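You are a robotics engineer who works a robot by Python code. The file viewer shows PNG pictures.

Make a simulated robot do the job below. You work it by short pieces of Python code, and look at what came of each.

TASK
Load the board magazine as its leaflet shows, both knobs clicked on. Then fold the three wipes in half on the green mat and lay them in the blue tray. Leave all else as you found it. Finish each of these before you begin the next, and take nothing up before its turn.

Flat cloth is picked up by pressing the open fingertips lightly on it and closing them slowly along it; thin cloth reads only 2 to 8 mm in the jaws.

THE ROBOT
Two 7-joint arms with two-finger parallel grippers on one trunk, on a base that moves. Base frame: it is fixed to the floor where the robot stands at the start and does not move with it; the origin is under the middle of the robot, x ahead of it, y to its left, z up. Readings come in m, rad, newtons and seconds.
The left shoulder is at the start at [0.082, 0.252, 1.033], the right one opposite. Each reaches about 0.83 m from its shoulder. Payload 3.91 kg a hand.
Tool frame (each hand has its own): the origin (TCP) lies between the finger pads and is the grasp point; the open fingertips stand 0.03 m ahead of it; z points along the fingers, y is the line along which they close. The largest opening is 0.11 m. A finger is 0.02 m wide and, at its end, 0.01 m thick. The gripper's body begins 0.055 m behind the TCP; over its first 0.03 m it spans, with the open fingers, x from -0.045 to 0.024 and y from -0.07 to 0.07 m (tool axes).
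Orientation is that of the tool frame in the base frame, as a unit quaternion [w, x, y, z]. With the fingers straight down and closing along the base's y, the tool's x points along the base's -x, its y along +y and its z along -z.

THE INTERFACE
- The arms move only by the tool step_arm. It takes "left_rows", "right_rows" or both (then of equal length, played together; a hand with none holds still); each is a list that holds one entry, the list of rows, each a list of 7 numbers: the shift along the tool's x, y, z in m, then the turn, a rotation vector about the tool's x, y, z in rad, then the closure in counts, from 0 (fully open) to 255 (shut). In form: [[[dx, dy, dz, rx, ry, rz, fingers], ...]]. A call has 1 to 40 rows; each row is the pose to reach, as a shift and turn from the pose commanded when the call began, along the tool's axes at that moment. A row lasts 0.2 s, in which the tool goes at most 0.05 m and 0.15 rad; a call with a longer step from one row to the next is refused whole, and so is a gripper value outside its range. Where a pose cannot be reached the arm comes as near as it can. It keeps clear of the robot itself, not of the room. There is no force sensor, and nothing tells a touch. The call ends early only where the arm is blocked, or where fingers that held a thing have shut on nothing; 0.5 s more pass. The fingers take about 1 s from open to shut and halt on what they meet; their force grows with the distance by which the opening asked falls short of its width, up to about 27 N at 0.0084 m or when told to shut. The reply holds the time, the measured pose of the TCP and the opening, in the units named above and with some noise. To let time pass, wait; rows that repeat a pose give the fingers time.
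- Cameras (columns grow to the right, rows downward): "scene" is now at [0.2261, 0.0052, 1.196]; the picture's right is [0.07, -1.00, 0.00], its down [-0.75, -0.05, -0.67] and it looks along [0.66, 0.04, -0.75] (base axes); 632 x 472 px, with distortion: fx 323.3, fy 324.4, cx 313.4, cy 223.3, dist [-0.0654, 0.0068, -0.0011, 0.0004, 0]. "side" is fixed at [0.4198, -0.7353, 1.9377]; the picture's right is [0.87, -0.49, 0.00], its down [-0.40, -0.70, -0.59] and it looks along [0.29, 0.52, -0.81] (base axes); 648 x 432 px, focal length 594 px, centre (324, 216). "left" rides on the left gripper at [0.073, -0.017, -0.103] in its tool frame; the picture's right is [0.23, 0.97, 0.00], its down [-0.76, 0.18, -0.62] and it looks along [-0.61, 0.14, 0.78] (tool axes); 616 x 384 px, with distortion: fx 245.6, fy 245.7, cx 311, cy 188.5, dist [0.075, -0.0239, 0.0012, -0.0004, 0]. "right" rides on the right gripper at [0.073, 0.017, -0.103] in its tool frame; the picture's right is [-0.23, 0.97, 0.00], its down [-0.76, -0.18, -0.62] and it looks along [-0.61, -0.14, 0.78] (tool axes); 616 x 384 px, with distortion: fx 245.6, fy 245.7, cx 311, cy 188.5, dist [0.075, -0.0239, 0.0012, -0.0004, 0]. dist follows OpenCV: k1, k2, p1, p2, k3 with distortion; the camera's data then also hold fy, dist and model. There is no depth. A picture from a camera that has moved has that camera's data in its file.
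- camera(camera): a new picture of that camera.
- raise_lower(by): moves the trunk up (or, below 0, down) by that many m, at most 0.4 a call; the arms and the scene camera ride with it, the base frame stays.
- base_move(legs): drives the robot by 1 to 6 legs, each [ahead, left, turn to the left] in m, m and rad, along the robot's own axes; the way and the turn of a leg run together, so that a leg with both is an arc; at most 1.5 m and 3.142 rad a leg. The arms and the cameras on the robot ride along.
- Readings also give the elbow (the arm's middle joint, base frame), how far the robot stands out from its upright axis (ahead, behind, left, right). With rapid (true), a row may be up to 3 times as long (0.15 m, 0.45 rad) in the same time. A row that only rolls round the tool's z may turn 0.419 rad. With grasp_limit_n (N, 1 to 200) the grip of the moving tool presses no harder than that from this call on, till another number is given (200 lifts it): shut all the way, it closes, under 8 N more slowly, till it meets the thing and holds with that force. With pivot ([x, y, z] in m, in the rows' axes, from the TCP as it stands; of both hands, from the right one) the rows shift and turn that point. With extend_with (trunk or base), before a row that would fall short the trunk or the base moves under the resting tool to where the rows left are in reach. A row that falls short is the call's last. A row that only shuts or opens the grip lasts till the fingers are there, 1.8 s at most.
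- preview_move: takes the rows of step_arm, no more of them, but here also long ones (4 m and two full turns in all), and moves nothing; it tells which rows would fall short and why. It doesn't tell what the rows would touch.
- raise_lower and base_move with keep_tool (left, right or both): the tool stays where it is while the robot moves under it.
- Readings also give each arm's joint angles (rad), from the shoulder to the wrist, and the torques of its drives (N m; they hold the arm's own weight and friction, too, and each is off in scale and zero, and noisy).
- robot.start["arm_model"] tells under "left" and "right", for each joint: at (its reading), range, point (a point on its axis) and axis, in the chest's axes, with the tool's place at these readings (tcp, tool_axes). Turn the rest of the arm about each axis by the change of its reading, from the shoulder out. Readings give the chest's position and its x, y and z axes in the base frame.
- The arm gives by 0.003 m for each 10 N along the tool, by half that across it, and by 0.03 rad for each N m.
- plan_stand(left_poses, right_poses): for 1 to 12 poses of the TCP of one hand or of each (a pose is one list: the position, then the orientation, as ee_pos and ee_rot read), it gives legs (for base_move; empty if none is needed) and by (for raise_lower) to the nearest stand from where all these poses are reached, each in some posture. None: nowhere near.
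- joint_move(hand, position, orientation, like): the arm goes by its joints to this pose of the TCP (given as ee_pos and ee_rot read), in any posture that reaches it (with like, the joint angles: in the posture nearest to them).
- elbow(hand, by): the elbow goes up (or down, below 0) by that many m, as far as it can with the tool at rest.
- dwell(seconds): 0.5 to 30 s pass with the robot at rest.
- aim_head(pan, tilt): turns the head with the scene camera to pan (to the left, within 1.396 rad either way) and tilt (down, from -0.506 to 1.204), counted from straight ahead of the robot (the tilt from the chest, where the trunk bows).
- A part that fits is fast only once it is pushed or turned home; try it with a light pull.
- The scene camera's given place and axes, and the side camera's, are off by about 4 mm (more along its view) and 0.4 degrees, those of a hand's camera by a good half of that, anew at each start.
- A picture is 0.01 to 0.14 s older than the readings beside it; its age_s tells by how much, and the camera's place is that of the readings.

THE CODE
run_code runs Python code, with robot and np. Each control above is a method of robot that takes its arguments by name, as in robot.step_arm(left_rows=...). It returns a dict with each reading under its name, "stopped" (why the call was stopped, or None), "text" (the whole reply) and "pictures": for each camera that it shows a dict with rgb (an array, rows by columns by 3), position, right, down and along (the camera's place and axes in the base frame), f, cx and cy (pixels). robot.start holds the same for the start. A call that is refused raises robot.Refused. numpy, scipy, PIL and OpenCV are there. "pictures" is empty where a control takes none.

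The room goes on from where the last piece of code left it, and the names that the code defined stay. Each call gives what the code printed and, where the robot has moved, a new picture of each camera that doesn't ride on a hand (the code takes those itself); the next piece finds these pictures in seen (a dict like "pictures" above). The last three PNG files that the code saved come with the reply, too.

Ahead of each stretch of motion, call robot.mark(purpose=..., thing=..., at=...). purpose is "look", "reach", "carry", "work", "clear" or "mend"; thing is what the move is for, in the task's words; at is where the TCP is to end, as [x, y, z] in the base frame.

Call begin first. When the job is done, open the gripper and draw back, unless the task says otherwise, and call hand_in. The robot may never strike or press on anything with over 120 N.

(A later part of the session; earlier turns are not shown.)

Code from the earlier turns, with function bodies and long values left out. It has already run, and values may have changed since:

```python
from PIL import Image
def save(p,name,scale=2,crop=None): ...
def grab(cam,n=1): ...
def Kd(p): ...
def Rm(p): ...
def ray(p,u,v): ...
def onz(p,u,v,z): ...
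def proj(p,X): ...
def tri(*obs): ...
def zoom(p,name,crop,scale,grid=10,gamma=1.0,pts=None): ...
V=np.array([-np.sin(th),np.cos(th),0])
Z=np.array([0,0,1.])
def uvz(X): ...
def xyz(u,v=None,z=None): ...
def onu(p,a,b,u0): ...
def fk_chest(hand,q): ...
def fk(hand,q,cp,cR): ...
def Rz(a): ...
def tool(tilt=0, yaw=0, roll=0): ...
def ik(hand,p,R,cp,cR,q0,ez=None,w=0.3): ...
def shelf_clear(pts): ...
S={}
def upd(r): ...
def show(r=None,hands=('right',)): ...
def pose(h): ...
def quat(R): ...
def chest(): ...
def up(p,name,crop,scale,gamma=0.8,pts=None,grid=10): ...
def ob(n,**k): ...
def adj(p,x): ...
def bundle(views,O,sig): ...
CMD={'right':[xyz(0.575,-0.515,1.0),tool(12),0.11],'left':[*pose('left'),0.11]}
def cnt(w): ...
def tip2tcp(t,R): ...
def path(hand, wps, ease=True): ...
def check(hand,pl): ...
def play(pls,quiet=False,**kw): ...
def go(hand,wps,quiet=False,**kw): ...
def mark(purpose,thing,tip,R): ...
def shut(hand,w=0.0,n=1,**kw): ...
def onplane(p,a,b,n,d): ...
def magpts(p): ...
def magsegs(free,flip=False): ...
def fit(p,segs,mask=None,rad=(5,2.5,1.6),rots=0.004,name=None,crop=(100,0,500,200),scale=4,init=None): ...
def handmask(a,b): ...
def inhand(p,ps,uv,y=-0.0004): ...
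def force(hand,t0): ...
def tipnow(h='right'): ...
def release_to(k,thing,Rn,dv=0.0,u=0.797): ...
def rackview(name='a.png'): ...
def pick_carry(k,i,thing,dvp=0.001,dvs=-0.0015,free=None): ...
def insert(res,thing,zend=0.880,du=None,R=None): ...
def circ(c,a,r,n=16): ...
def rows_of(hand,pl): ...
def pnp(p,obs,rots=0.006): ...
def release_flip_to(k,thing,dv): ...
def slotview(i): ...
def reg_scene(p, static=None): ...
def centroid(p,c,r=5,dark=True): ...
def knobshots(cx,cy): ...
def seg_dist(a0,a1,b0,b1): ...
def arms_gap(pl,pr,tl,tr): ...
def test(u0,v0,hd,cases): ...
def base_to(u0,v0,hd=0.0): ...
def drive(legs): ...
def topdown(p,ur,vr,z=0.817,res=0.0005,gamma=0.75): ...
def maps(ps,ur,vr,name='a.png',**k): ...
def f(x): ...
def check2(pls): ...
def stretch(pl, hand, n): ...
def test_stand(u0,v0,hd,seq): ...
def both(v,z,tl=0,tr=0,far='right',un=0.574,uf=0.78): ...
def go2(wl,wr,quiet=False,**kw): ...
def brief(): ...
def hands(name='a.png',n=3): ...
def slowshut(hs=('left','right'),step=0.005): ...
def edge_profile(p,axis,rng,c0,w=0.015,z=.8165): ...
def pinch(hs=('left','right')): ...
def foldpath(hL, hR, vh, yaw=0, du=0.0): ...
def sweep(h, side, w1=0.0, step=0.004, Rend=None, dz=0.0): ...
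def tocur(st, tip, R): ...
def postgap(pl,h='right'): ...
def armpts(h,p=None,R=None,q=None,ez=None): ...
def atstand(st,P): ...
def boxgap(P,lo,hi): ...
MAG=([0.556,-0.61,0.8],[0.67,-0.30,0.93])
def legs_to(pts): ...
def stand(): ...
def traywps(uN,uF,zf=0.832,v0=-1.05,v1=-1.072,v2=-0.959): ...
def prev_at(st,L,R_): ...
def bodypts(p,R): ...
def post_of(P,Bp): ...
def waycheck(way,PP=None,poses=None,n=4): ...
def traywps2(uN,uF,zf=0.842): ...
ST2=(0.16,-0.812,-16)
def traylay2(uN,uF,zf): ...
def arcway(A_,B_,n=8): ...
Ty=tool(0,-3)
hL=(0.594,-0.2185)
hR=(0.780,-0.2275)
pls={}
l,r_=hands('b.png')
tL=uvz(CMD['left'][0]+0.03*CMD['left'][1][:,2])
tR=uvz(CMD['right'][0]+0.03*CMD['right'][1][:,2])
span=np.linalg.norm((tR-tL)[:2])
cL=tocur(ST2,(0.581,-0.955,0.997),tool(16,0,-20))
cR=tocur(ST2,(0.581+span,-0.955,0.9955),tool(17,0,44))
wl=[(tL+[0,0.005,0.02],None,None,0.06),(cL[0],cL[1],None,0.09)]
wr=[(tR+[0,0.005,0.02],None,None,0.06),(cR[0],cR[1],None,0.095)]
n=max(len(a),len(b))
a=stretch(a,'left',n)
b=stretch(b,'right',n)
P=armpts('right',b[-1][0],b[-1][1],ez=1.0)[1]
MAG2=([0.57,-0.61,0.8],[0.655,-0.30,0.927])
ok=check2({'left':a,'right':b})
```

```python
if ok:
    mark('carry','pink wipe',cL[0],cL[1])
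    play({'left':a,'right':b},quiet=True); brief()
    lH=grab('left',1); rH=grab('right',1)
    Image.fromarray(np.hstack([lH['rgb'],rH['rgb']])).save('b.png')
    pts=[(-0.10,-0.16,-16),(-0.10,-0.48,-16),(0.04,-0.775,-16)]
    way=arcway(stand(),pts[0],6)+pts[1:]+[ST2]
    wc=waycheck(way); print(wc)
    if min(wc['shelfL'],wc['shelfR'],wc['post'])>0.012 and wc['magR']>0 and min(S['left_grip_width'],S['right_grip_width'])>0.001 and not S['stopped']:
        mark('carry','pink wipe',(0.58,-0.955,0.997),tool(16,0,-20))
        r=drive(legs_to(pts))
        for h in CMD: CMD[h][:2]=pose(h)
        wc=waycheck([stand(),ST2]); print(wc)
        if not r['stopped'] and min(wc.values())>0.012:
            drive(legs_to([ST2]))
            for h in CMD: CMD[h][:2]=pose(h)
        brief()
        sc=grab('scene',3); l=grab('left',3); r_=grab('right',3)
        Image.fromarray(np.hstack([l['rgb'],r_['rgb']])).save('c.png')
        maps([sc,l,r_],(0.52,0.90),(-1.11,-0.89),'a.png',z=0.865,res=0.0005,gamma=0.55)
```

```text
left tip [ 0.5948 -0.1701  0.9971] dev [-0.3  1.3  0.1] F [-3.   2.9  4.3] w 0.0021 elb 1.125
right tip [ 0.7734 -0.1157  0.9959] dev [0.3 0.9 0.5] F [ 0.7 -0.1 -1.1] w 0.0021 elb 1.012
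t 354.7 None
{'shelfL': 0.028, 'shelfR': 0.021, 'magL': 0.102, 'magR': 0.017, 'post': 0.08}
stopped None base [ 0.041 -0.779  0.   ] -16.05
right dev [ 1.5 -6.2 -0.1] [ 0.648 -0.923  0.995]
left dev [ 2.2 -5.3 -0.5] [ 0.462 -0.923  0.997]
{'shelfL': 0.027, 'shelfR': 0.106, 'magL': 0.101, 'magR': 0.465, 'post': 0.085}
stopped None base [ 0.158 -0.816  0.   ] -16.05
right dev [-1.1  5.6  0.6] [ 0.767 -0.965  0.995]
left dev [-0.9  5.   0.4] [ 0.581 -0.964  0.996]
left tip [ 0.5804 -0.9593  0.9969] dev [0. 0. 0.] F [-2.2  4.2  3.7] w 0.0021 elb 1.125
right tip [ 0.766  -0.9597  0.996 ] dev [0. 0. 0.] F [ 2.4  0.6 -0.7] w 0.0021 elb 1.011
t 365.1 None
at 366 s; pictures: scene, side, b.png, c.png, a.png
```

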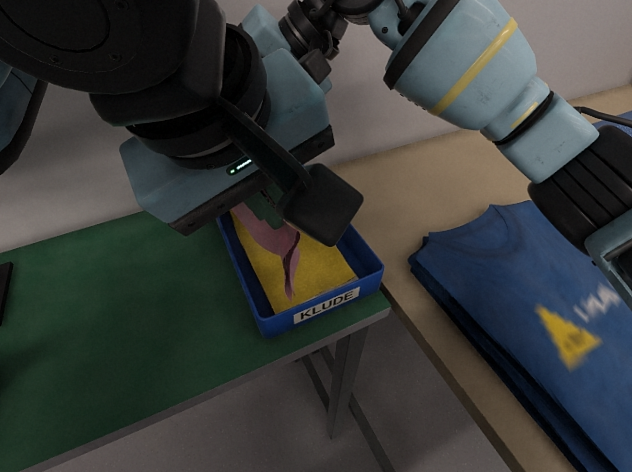

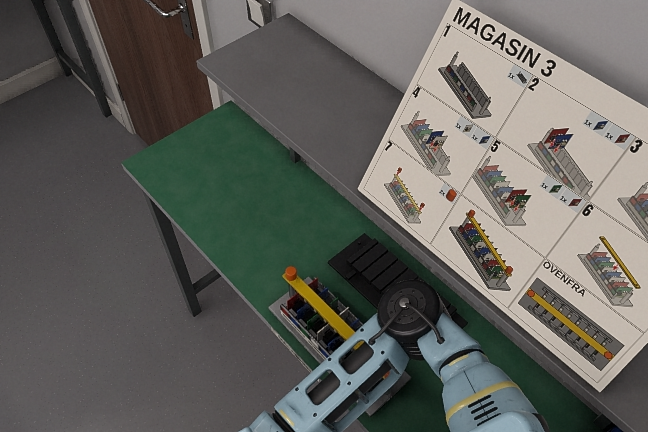

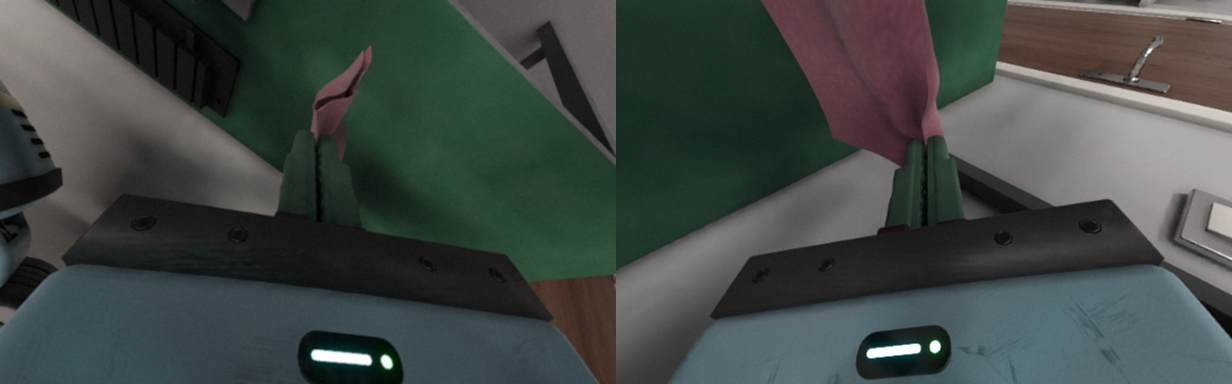

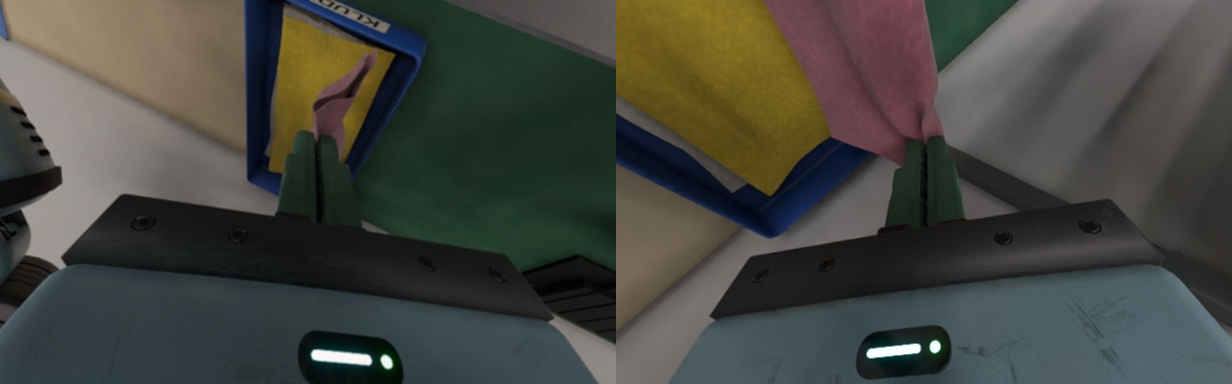

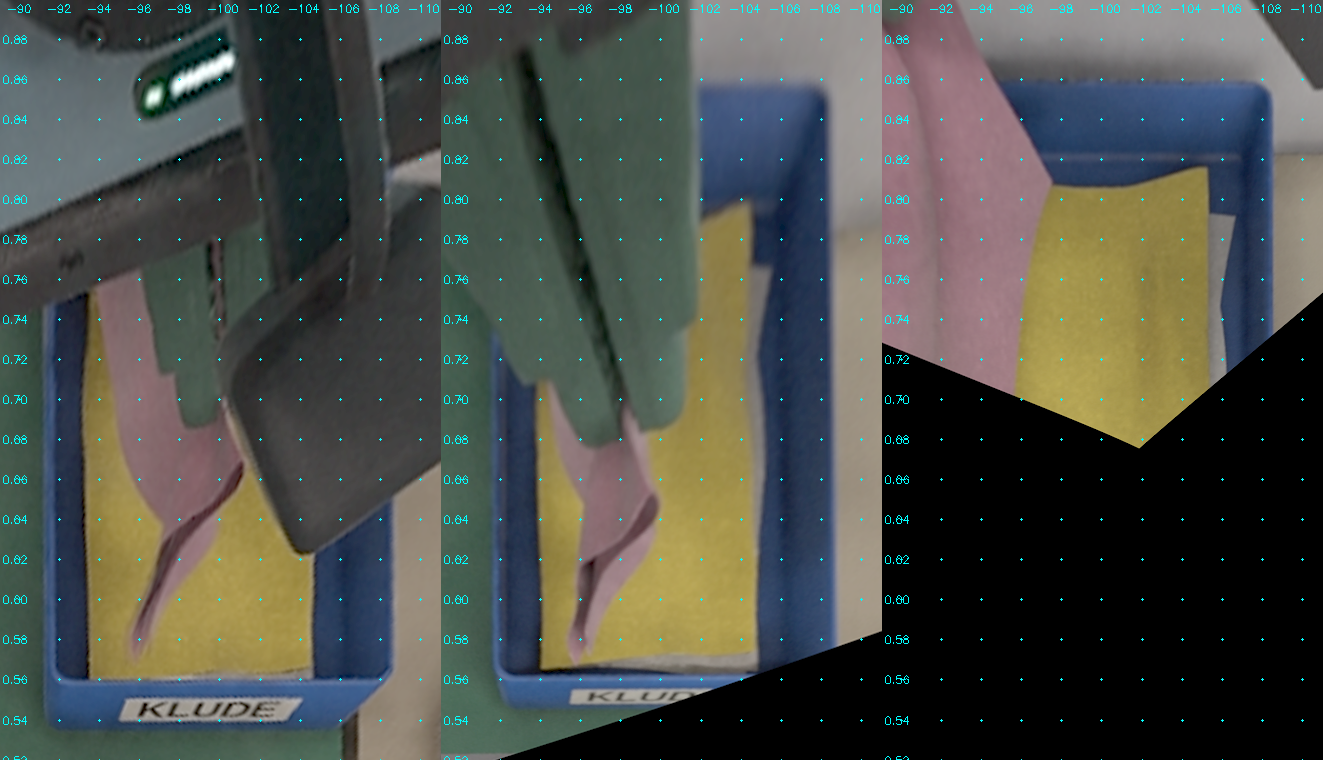

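```python
uN=0.617; uF=uN+span+0.001
wl,wr=traylay2(uN,uF,0.844)
a=path('left',wl[:3]); b=path('right',wr[:3]); print(len(a),len(b),postgap(b))
if len(a)==len(b) and check2({'left':a,'right':b}) and postgap(b)>0.008:
    mark('carry','pink wipe',wl[-1][0],wl[-1][1])
    play({'left':a,'right':b},quiet=True); brief()
    sc=grab('scene',2); l=grab('left',2); r_=grab('right',2)
    Image.fromarray(np.hstack([l['rgb'],r_['rgb']])).save('c.png')
    maps([sc,l,r_],(0.52,0.90),(-1.11,-0.89),'a.png',z=0.84,res=0.0005,gamma=0.55)
```

```text
7 7 0.021
rows 7 gap 0.03 shelf 0.028 err 0.0 | every row is in reach
left tip [ 0.6177 -0.936   0.9566] dev [ 0.6 -0.1 -0.4] F [-1.   0.6  0.6] w 0.0021 elb 1.11
right tip [ 0.8043 -0.9366  0.9553] dev [-0.  -0.6 -0.2] F [-1.  -0.7  0.4] w 0.0021 elb 1.064
t 368.4 None
at 370 s; pictures: scene, side, c.png, a.png
```

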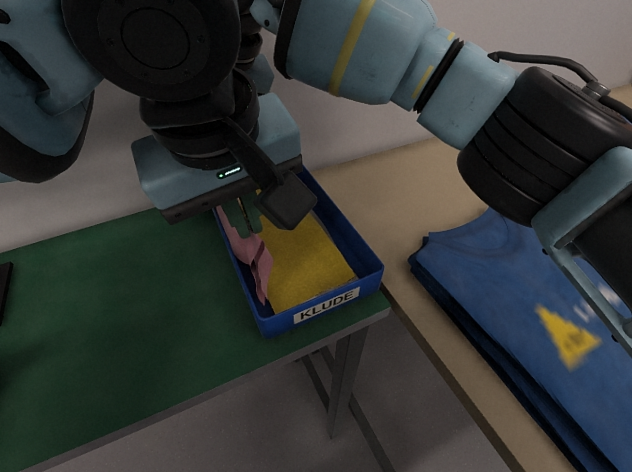

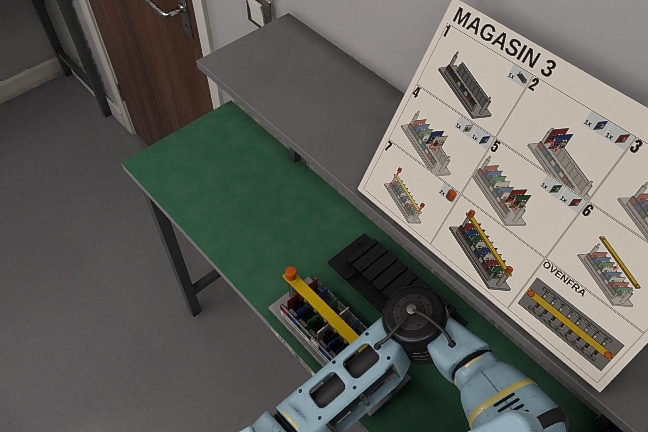

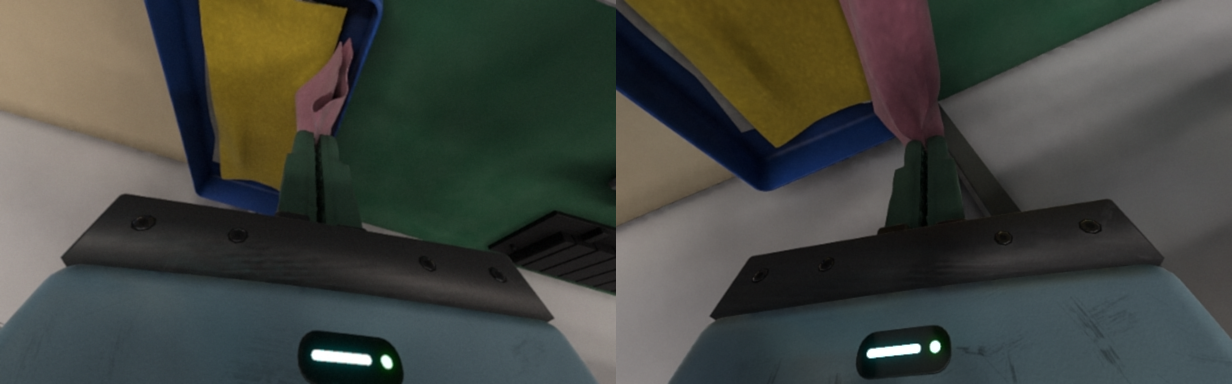

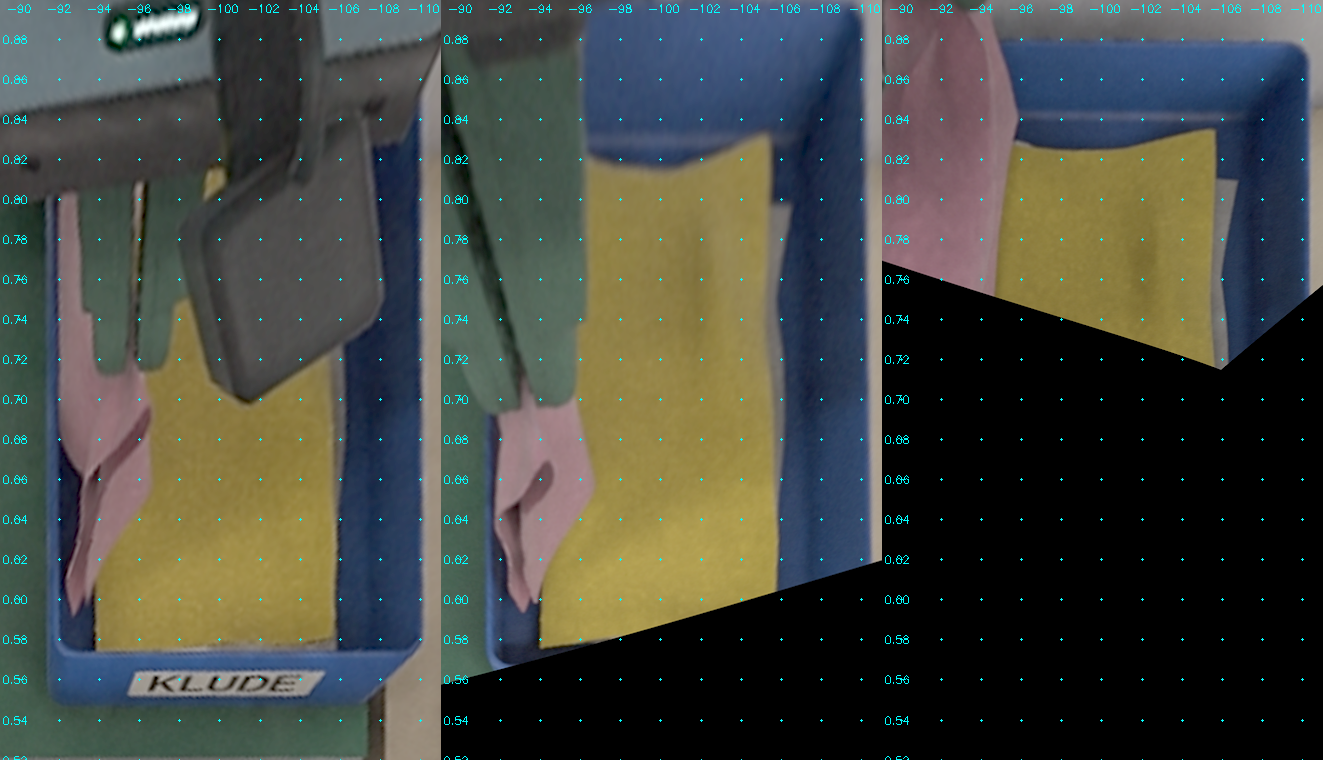

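```python
wl=[((uN,-0.938,0.945),None,None,0.06),((uN,-0.969,0.926),tool(11,0,-6),None,0.07),((uN,-1.046,0.845),tool(4,0,-1),None,0.075)]
wr=[((uF,-0.938,0.9425),None,None,0.07),((uF,-0.969,0.9235),tool(15,0,14),None,0.07),((uF,-1.046,0.8445),tool(4,0,5),None,0.075)]
a=path('left',wl); b=path('right',wr); print(len(a),len(b),postgap(b))
if len(a)==len(b) and check2({'left':a,'right':b}) and postgap(b)>0.008:
    mark('carry','pink wipe',wl[-1][0],wl[-1][1])
    play({'left':a,'right':b},quiet=True); brief()
    sc=grab('scene',2); l=grab('left',2); r_=grab('right',2)
    Image.fromarray((255*(np.hstack([l['rgb'],r_['rgb']])/255.)**0.7).astype(np.uint8)).save('c.png')
    maps([sc,l,r_],(0.52,0.90),(-1.11,-0.89),'a.png',z=0.832,res=0.0005,gamma=0.55)
```

```text
13 12 0.02
at 370 s; pictures: none, as the robot has not moved
```

```python
wl[-1]=(*wl[-1][:3],0.08); wr[-1]=(*wr[-1][:3],0.078); wl[0]=(*wl[0][:3],0.07)
print([[len(path(h,w[:k])) for k in(1,2,3)] for h,w in(('left',wl),('right',wr))])
a=path('left',wl); b=path('right',wr); print(len(a),len(b),postgap(b))
if len(a)==len(b) and check2({'left':a,'right':b}) and postgap(b)>0.008:
    mark('carry','pink wipe',wl[-1][0],wl[-1][1])
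    play({'left':a,'right':b},quiet=True); brief()
    sc=grab('scene',2); l=grab('left',2); r_=grab('right',2)
    Image.fromarray((255*(np.hstack([l['rgb'],r_['rgb']])/255.)**0.7).astype(np.uint8)).save('c.png')
    maps([sc,l,r_],(0.52,0.90),(-1.11,-0.89),'a.png',z=0.832,res=0.0005,gamma=0.55)
```

```text
[[1, 4, 11], [1, 4, 12]]
11 12 0.02
at 370 s; pictures: none, as the robot has not moved
```

```python
wl[-1]=(*wl[-1][:3],0.076); wr[-1]=(*wr[-1][:3],0.076)
a=path('left',wl); b=path('right',wr); print(len(a),len(b),postgap(b))
if len(a)==len(b) and check2({'left':a,'right':b}) and postgap(b)>0.008:
    mark('carry','pink wipe',wl[-1][0],wl[-1][1])
    play({'left':a,'right':b},quiet=True); brief()
    sc=grab('scene',2); l=grab('left',2); r_=grab('right',2)
    Image.fromarray((255*(np.hstack([l['rgb'],r_['rgb']])/255.)**0.7).astype(np.uint8)).save('c.png')
    maps([sc,l,r_],(0.52,0.90),(-1.11,-0.89),'a.png',z=0.832,res=0.0005,gamma=0.55)
```

```text
12 12 0.02
rows 12 gap -0.049 shelf 0.043 err 0.0 | every row is in reach
left tip [ 0.6172 -1.0461  0.8446] dev [ 0.2  0.  -0.4] F [ 1.1 -2.4 -4.3] w 0.0021 elb 1.049
right tip [ 0.8043 -1.0465  0.8442] dev [ 0.  -0.5 -0.3] F [-0.2 -0.2 -0.3] w 0.0021 elb 1.033
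t 372.6 None
at 373 s; pictures: scene, side, c.png, a.png
```

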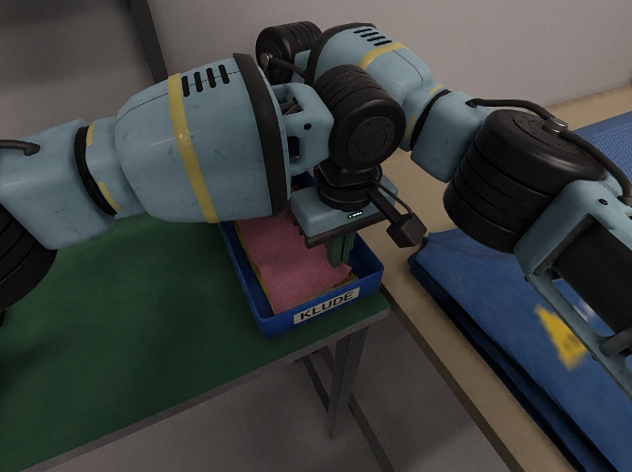

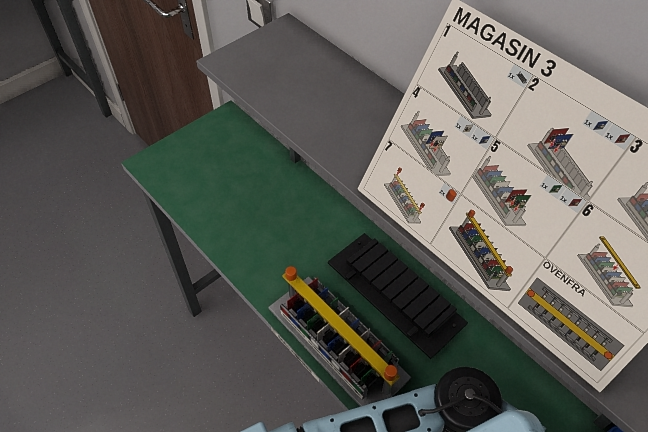

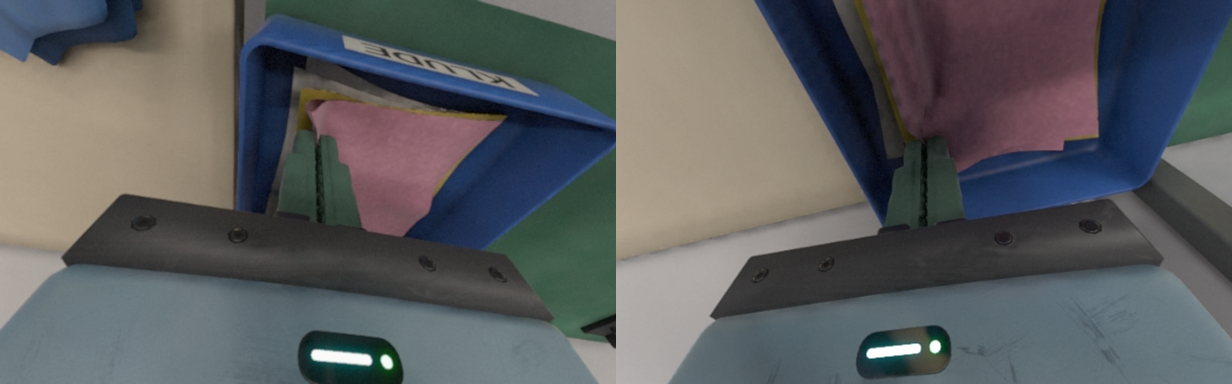

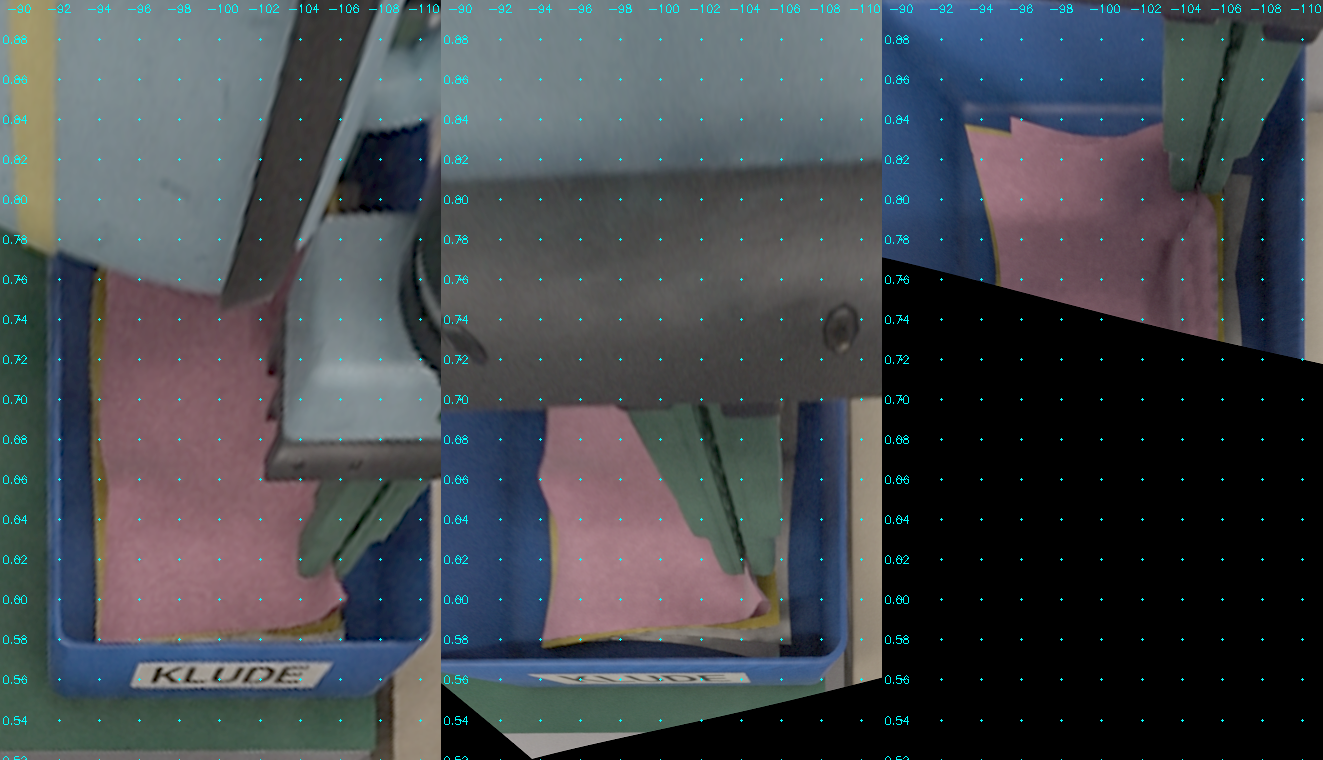

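```python
sc=grab('scene',8); l=grab('left',8); r_=grab('right',8)
zoom(r_,'a.png',(300,0,520,200),5,10,0.6)
zoom(l,'b.png',(330,70,550,250),5,10,0.6)
zoom(sc,'c.png',(215,200,365,330),7,10,0.6)
print(uvz(np.array(r_['position'])),uvz(np.array(l['position'])),uvz(np.array(sc['position'])))
```

```text
[ 0.72222724 -1.04064166  0.9735    ] [ 0.53539028 -1.06035265  0.9726    ] [ 0.3722433  -0.89216493  1.1971    ]
at 373 s; pictures: a.png, b.png, c.png
```

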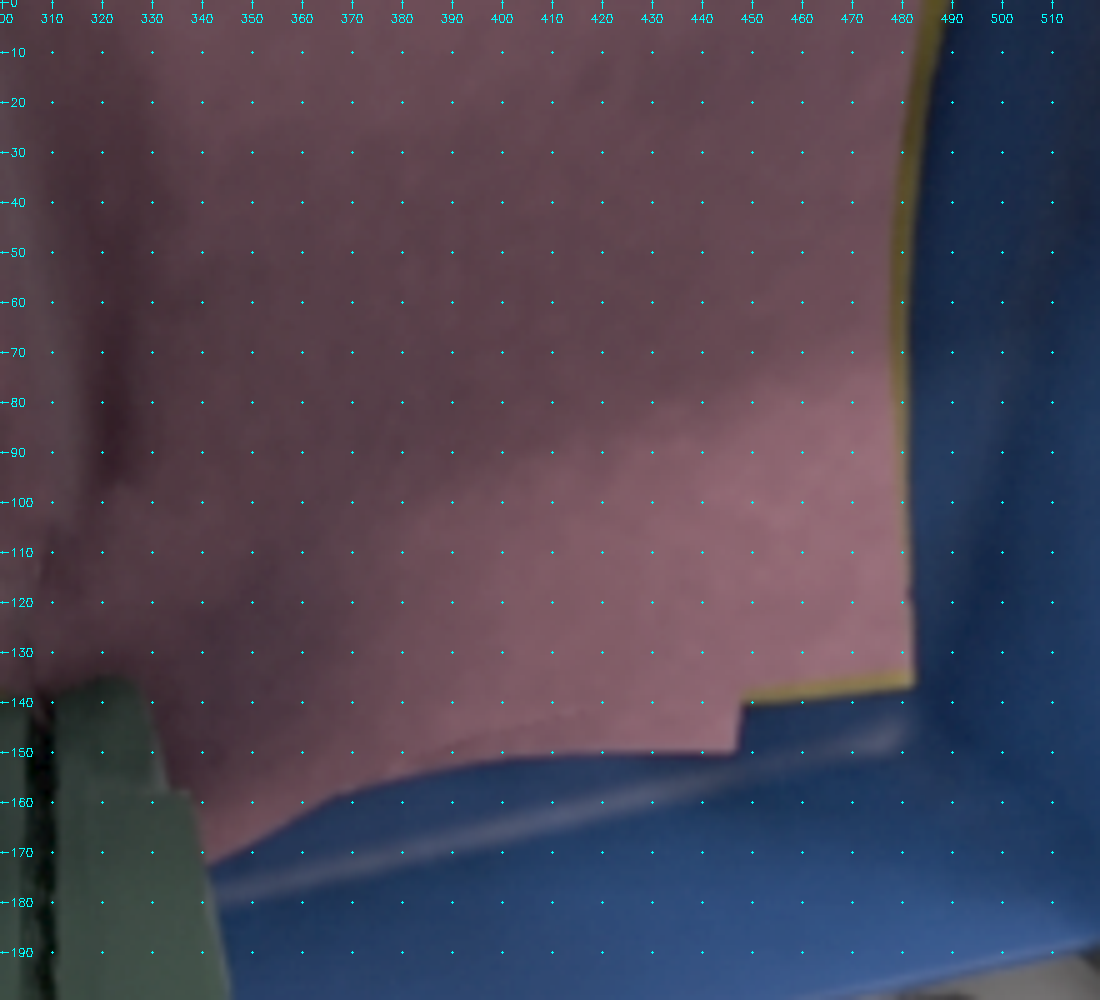

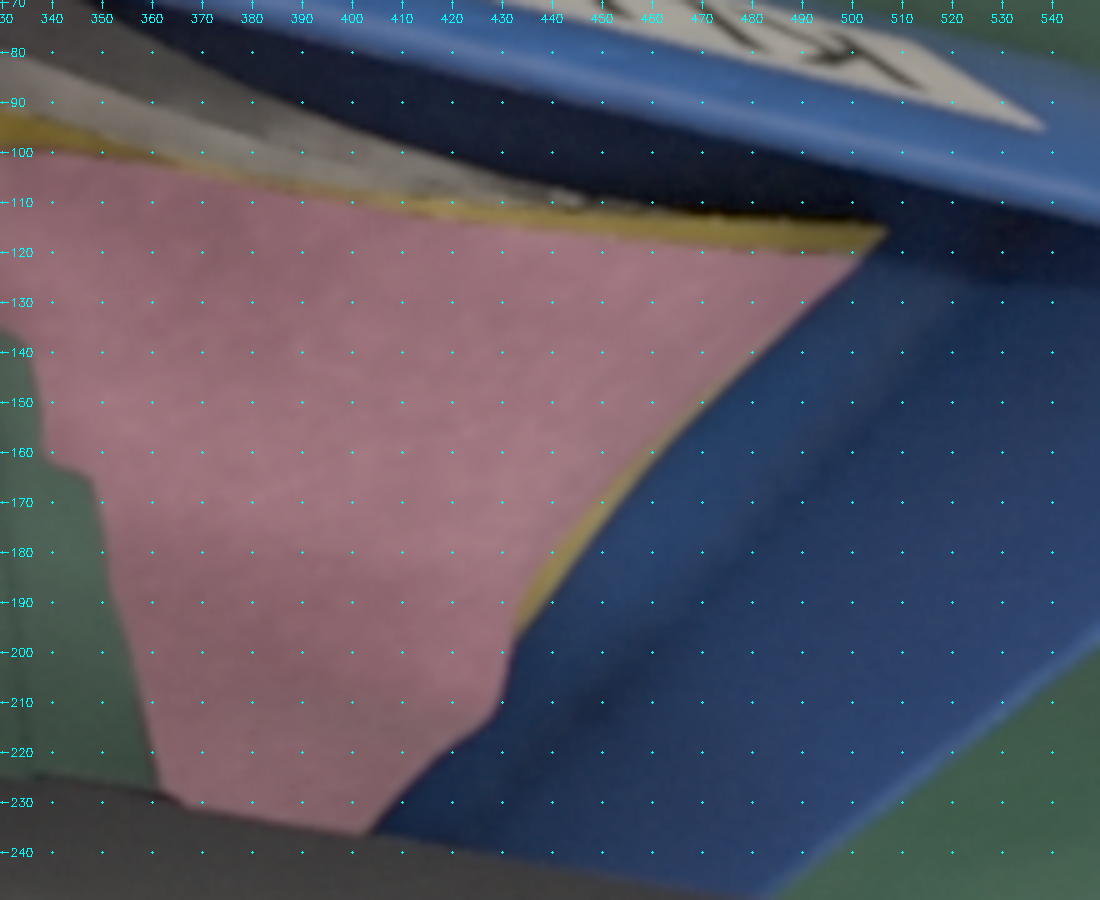

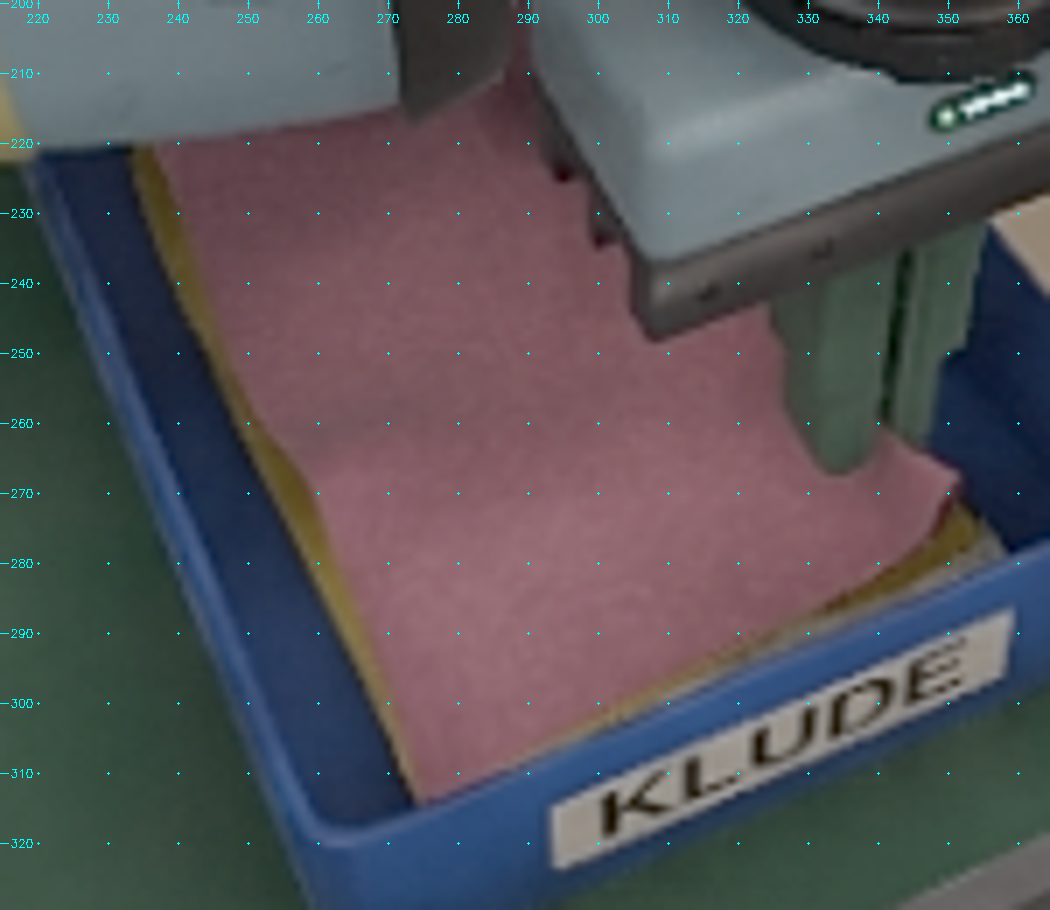

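```python
wl=[((uN,-1.028,0.885),tool(7,0,-6),None,0.075),((uN,-1.035,0.945),tool(9,0,-12),None,0.075),((uN,-1.060,0.966),tool(9,0,-16),None,0.06)]
wr=[((uF,-1.028,0.8845),tool(5,0,5),None,0.075),((uF,-1.035,0.9445),tool(6,0,6),None,0.075),((uF,-1.060,0.965),tool(6,0,6),None,0.06)]
a=path('left',wl); b=path('right',wr); print(len(a),len(b),postgap(b))
if len(a)!=len(b): n=max(len(a),len(b)); a=stretch(a,'left',n); b=stretch(b,'right',n)
if check2({'left':a,'right':b}) and postgap(b)>0.008:
    mark('mend','pink wipe',wl[-1][0],wl[-1][1])
    play({'left':a,'right':b},quiet=True); brief()
    sc=grab('scene',3); l=grab('left',3); r_=grab('right',3)
    Image.fromarray((255*(np.hstack([l['rgb'],r_['rgb']])/255.)**0.7).astype(np.uint8)).save('c.png')
    maps([sc,l,r_],(0.52,0.90),(-1.11,-0.89),'a.png',z=0.845,res=0.0005,gamma=0.55)
    zoom(sc,'b.png',(230,150,400,330),5,10,0.6)
```

```text
11 11 0.051
rows 11 gap -0.04 shelf 0.033 err 0.0 | every row is in reach
left tip [ 0.6174 -1.0602  0.966 ] dev [ 0.4 -0.2  0. ] F [ 0.4 -2.8 -2.6] w 0.0021 elb 1.104
right tip [ 0.8045 -1.06    0.9647] dev [ 0.3  0.  -0.3] F [ 0.1  2.2 -0.1] w 0.0021 elb 1.1
t 375.7 None
at 377 s; pictures: scene, side, c.png, a.png, b.png
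```

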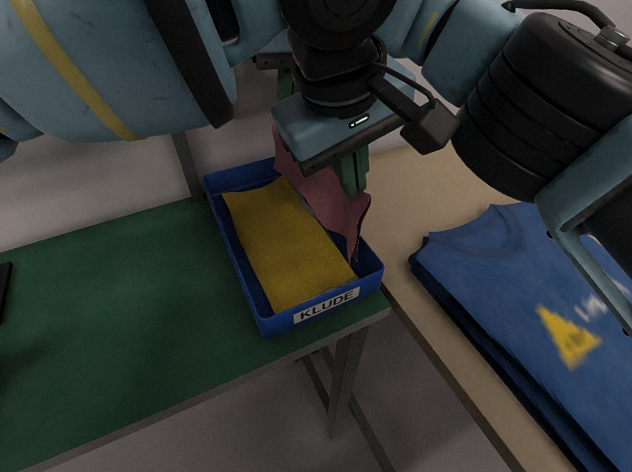

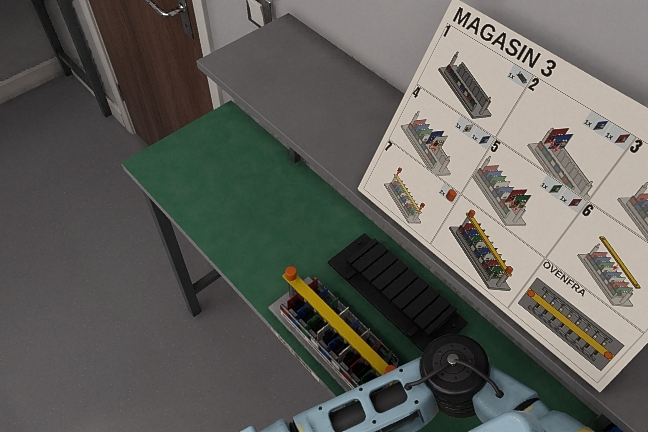

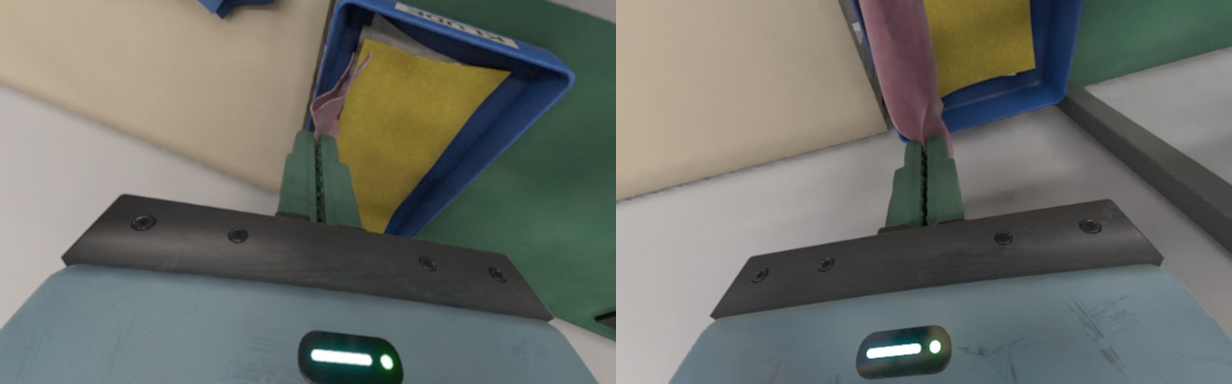

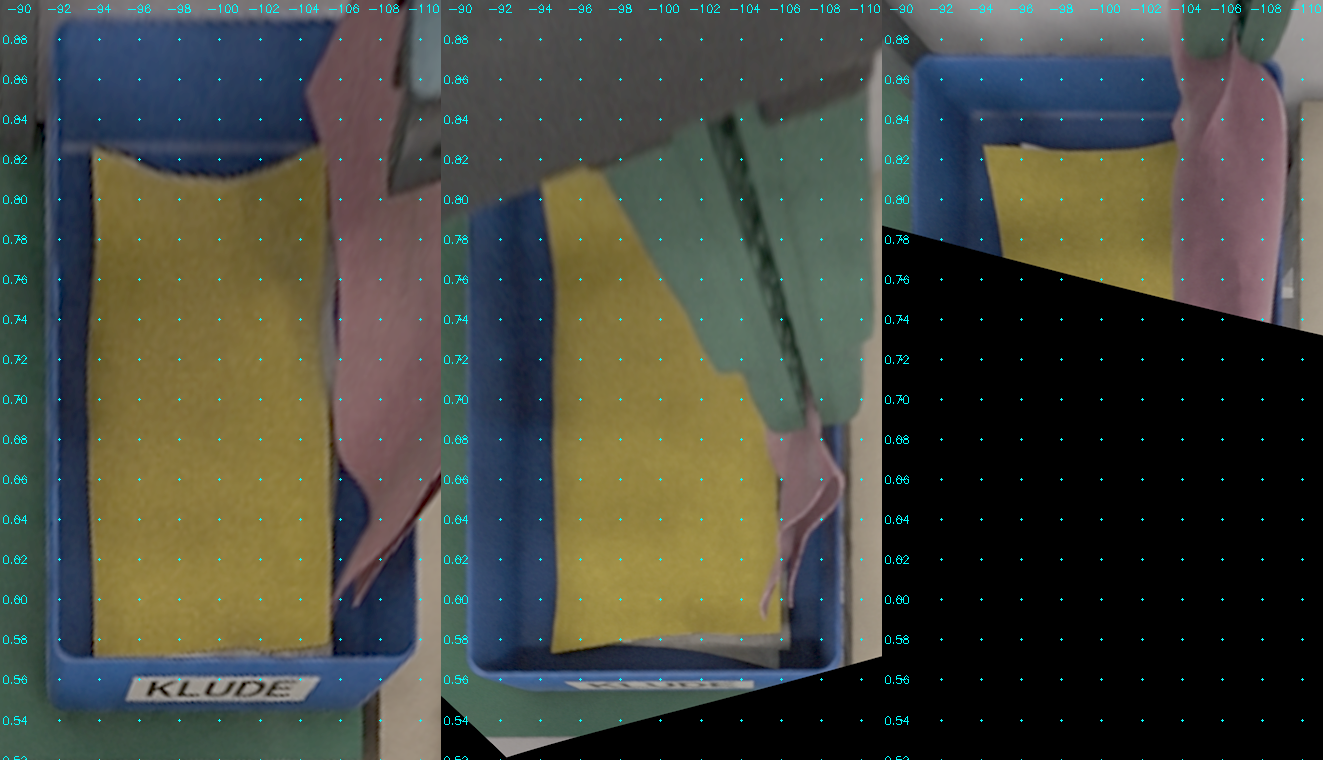

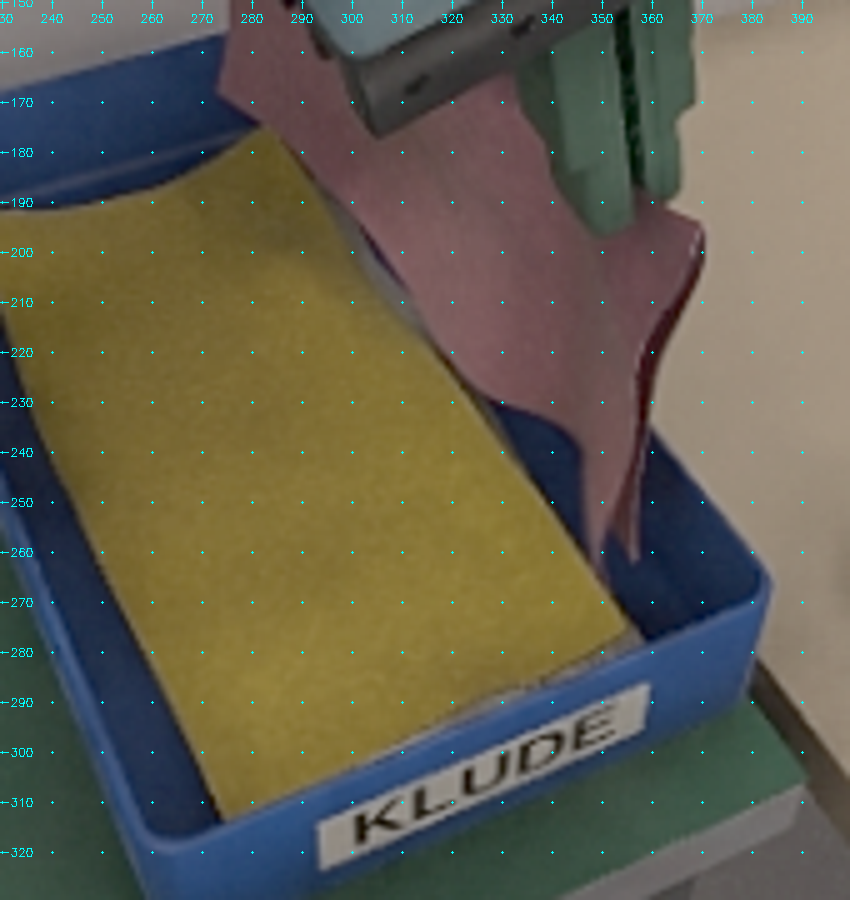

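```python
wl=[((uN,-1.072,0.997),tool(11,0,-24),None,0.085),((uN,-1.122,0.994),tool(10,0,-32),None,0.085),((uN,-1.118,0.962),tool(9,0,-30),None,0.085)]
wr=[((uF,-1.072,0.9955),tool(6,0,5),None,0.085),((uF,-1.122,0.9925),tool(6,0,0),None,0.085),((uF,-1.118,0.9605),tool(6,0,-2),None,0.085)]
wl2=[((uN,-1.06,0.935),tool(9,0,-17),None,0.08),((uN,-1.0,0.885),tool(8,0,-8),None,0.08),((uN,-0.955,0.844),tool(7,0,-3),None,0.078)]
wr2=[((uF,-1.06,0.9335),tool(8,0,0),None,0.08),((uF,-1.0,0.885),tool(11,0,0),None,0.08),((uF,-0.957,0.847),tool(12,0,-1),None,0.072)]
print([[len(path(h,w[:k])) for k in range(1,7)] for h,w in(('left',wl+wl2),('right',wr+wr2))])
a=path('left',wl+wl2); b=path('right',wr+wr2); print(len(a),len(b),postgap(b))
ok=check2({'left':a,'right':b})
P=armpts('left',a[1][0],a[1][1],ez=1.13)[1]; print(shelf_clear(P),uvz(P[3]).round(3))
```

```text
[[2, 5, 7, 11, 16, 20], [2, 5, 7, 11, 16, 20]]
20 20 0.014
rows 20 gap -0.028 shelf 0.023 err 0.0026 | left hand would fall short: row 3 (row 3: the arm would meet the other arm; short by 0.009 m and 0.035 rad; another posture of the arm reaches the last pose; with extend_with the robot looks for a place from which the rows are in reach)
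right hand would fall short: row 2, 3, 5 (row 2: the arm would meet the other arm; short by 0.016 m and 0.017 rad; the last pose is in reach with the trunk moved by 0.1 m; with extend_with the robot looks for a place from which the rows are in reach)
0.01885407311659934 [ 0.611 -0.685  1.129]
at 377 s; pictures: scene, side
```

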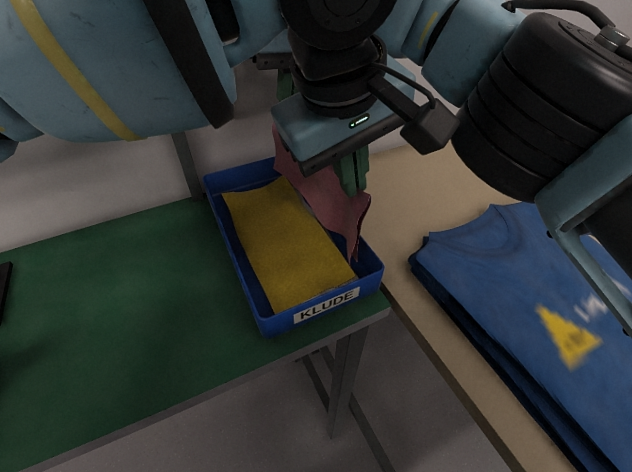

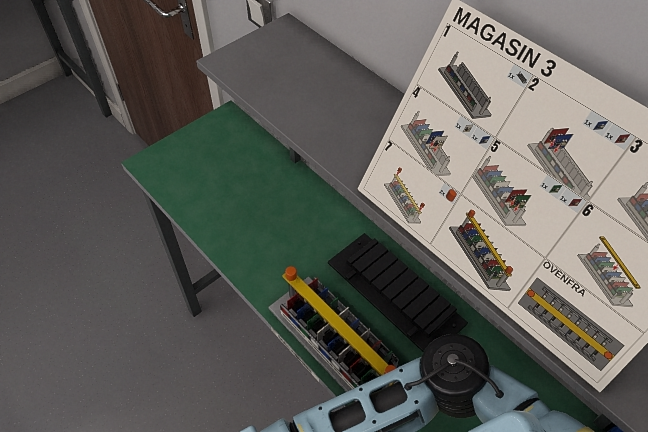

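```python
wl=[((uN,-1.072,0.997),tool(12,0,-24),None,0.085),((uN,-1.122,0.994),tool(11,0,-32),None,0.085),((uN,-1.118,0.962),tool(10,0,-30),None,0.085)]
wr=[((uF,-1.072,0.9955),tool(6,0,16),None,0.085),((uF,-1.122,0.9925),tool(5,0,16),None,0.085),((uF,-1.118,0.9605),tool(5,0,10),None,0.085)]
wl2=[((uN,-1.06,0.935),tool(10,0,-17),None,0.08),((uN,-1.0,0.885),tool(9,0,-8),None,0.08),((uN,-0.955,0.844),tool(9,0,-3),None,0.078)]
wr2=[((uF,-1.06,0.9335),tool(7,0,8),None,0.08),((uF,-1.0,0.885),tool(11,0,5),None,0.08),((uF,-0.957,0.847),tool(12,0,1),None,0.072)]
print([[len(path(h,w[:k])) for k in range(1,7)] for h,w in(('left',wl+wl2),('right',wr+wr2))])
a=path('left',wl+wl2); b=path('right',wr+wr2); print(len(a),len(b),postgap(b))
if len(a)==len(b) and check2({'left':a,'right':b}) and postgap(b)>0.008:
    mark('mend','pink wipe',wl2[-1][0],wl2[-1][1])
    go2(wl+wl2[:1],wr+wr2[:1]); brief()
    sc=grab('scene',3); l=grab('left',3); r_=grab('right',3)
    Image.fromarray((255*(np.hstack([l['rgb'],r_['rgb']])/255.)**0.7).astype(np.uint8)).save('c.png')
    maps([sc,l,r_],(0.52,0.90),(-1.13,-0.91),'a.png',z=0.865,res=0.0005,gamma=0.55)
```

```text
[[2, 5, 7, 11, 16, 20], [2, 5, 7, 11, 16, 20]]
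20 20 0.014
rows 20 gap -0.018 shelf 0.025 err 0.0071 | left hand would fall short: row 5, 6 (row 5: the arm would meet the other arm; short by 0.008 m and 0.017 rad; another posture of the arm reaches the last pose; with extend_with the robot looks for a place from which the rows are in reach)
right hand would fall short: row 3, 4, 5, 6, 7 (row 3: joint 7 at its end (1 is at the shoulder); short by 0.009 m and 0.0 rad; the last pose is in reach with the trunk moved by 0.1 m; with extend_with the robot looks for a place from which the rows are in reach)
at 377 s; pictures: scene, side
```

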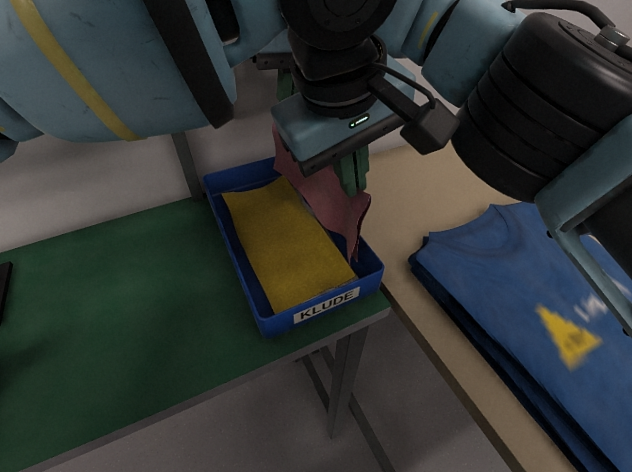

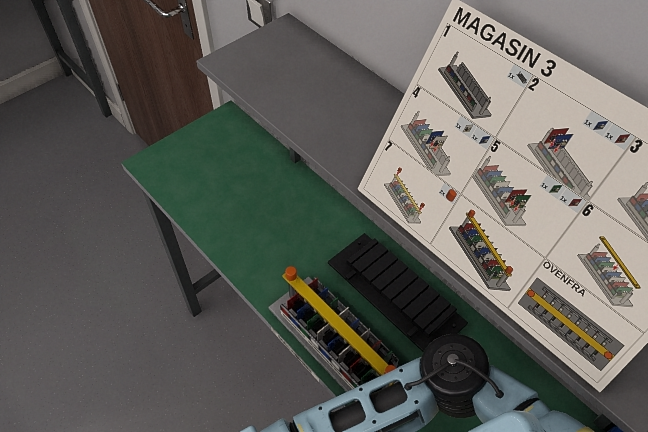

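```python
print(S['right_joint angles'],S["right joints allow a turn about the tool's z of"])
best=None
for yr,yl,rr,tl in [(-12,0,16,11),(-12,-6,16,14),(-16,-8,20,14),(-12,0,22,15),(-18,-10,14,15)]:
    wl=[((uN,-1.072,0.997),tool(tl,yl*.5,-24),None,0.085),((uN,-1.118,0.994),tool(tl,yl,-32),None,0.085),((uN,-1.115,0.962),tool(tl-1,yl,-30),None,0.085)]
    wr=[((uF,-1.072,0.9955),tool(6,yr*.6,rr),None,0.085),((uF,-1.120,0.9925),tool(5,yr,rr),None,0.085),((uF,-1.117,0.9605),tool(5,yr,rr-6),None,0.085)]
    wl2=[((uN,-1.06,0.935),tool(10,yl*.3,-17),None,0.08),((uN,-1.0,0.885),tool(9,0,-8),None,0.08),((uN,-0.955,0.844),tool(9,0,-3),None,0.078)]
    wr2=[((uF,-1.06,0.9335),tool(7,yr*.3,8),None,0.08),((uF,-1.0,0.885),tool(11,0,5),None,0.08),((uF,-0.957,0.847),tool(12,0,1),None,0.072)]
    cnts=[[len(path(h,w[:k])) for k in range(1,7)] for h,w in(('left',wl+wl2),('right',wr+wr2))]; print((yr,yl,rr,tl),cnts)
    a=path('left',wl+wl2); b=path('right',wr+wr2)
    if cnts[0]==cnts[1] and check2({'left':a,'right':b}): best=(wl,wr,wl2,wr2); print('post',postgap(b)); break
```

```text
[2.368, -0.054, -1.319, 0.463, -1.62, 1.733, -2.882] [5.76, 0.0]
(-12, 0, 16, 11) [[2, 5, 7, 11, 16, 20], [2, 5, 7, 11, 16, 20]]
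rows 20 gap -0.018 shelf 0.024 err 0.0 | every row is in reach
post 0.014
at 377 s; pictures: scene, side
```

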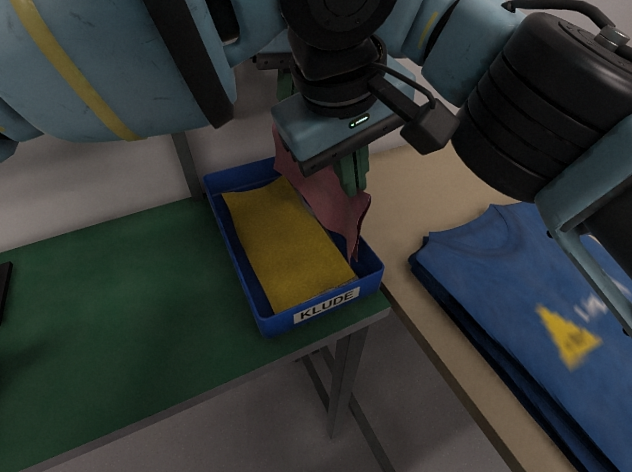

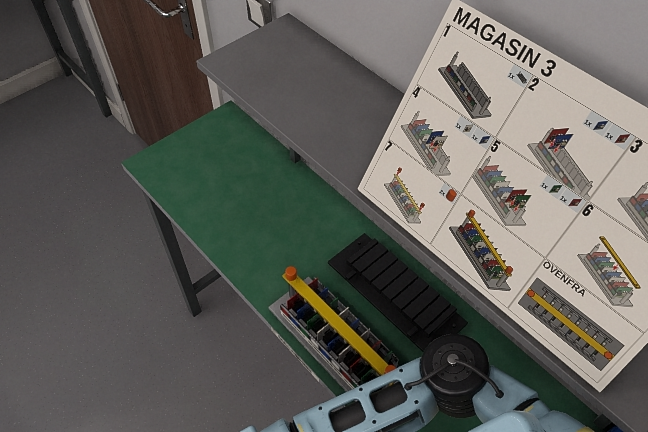

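```python
wl,wr,wl2,wr2=best
mark('mend','pink wipe',wl2[-1][0],wl2[-1][1])
go2(wl+wl2[:1],wr+wr2[:1]); brief()
sc=grab('scene',3); l=grab('left',3); r_=grab('right',3)
Image.fromarray((255*(np.hstack([l['rgb'],r_['rgb']])/255.)**0.7).astype(np.uint8)).save('c.png')
maps([sc,l,r_],(0.52,0.90),(-1.13,-0.91),'a.png',z=0.865,res=0.0005,gamma=0.55)
```

```text
left tip [ 0.6173 -1.0605  0.9351] dev [ 0.2 -0.5  0. ] F [ 0.7 -1.  -3. ] w 0.0021 elb 1.086
right tip [ 0.8042 -1.0602  0.9326] dev [-0.2 -0.3 -0.9] F [ 0.9  1.1 -1. ] w 0.0021 elb 1.075
t 379.4 None
at 380 s; pictures: scene, side, c.png, a.png
```

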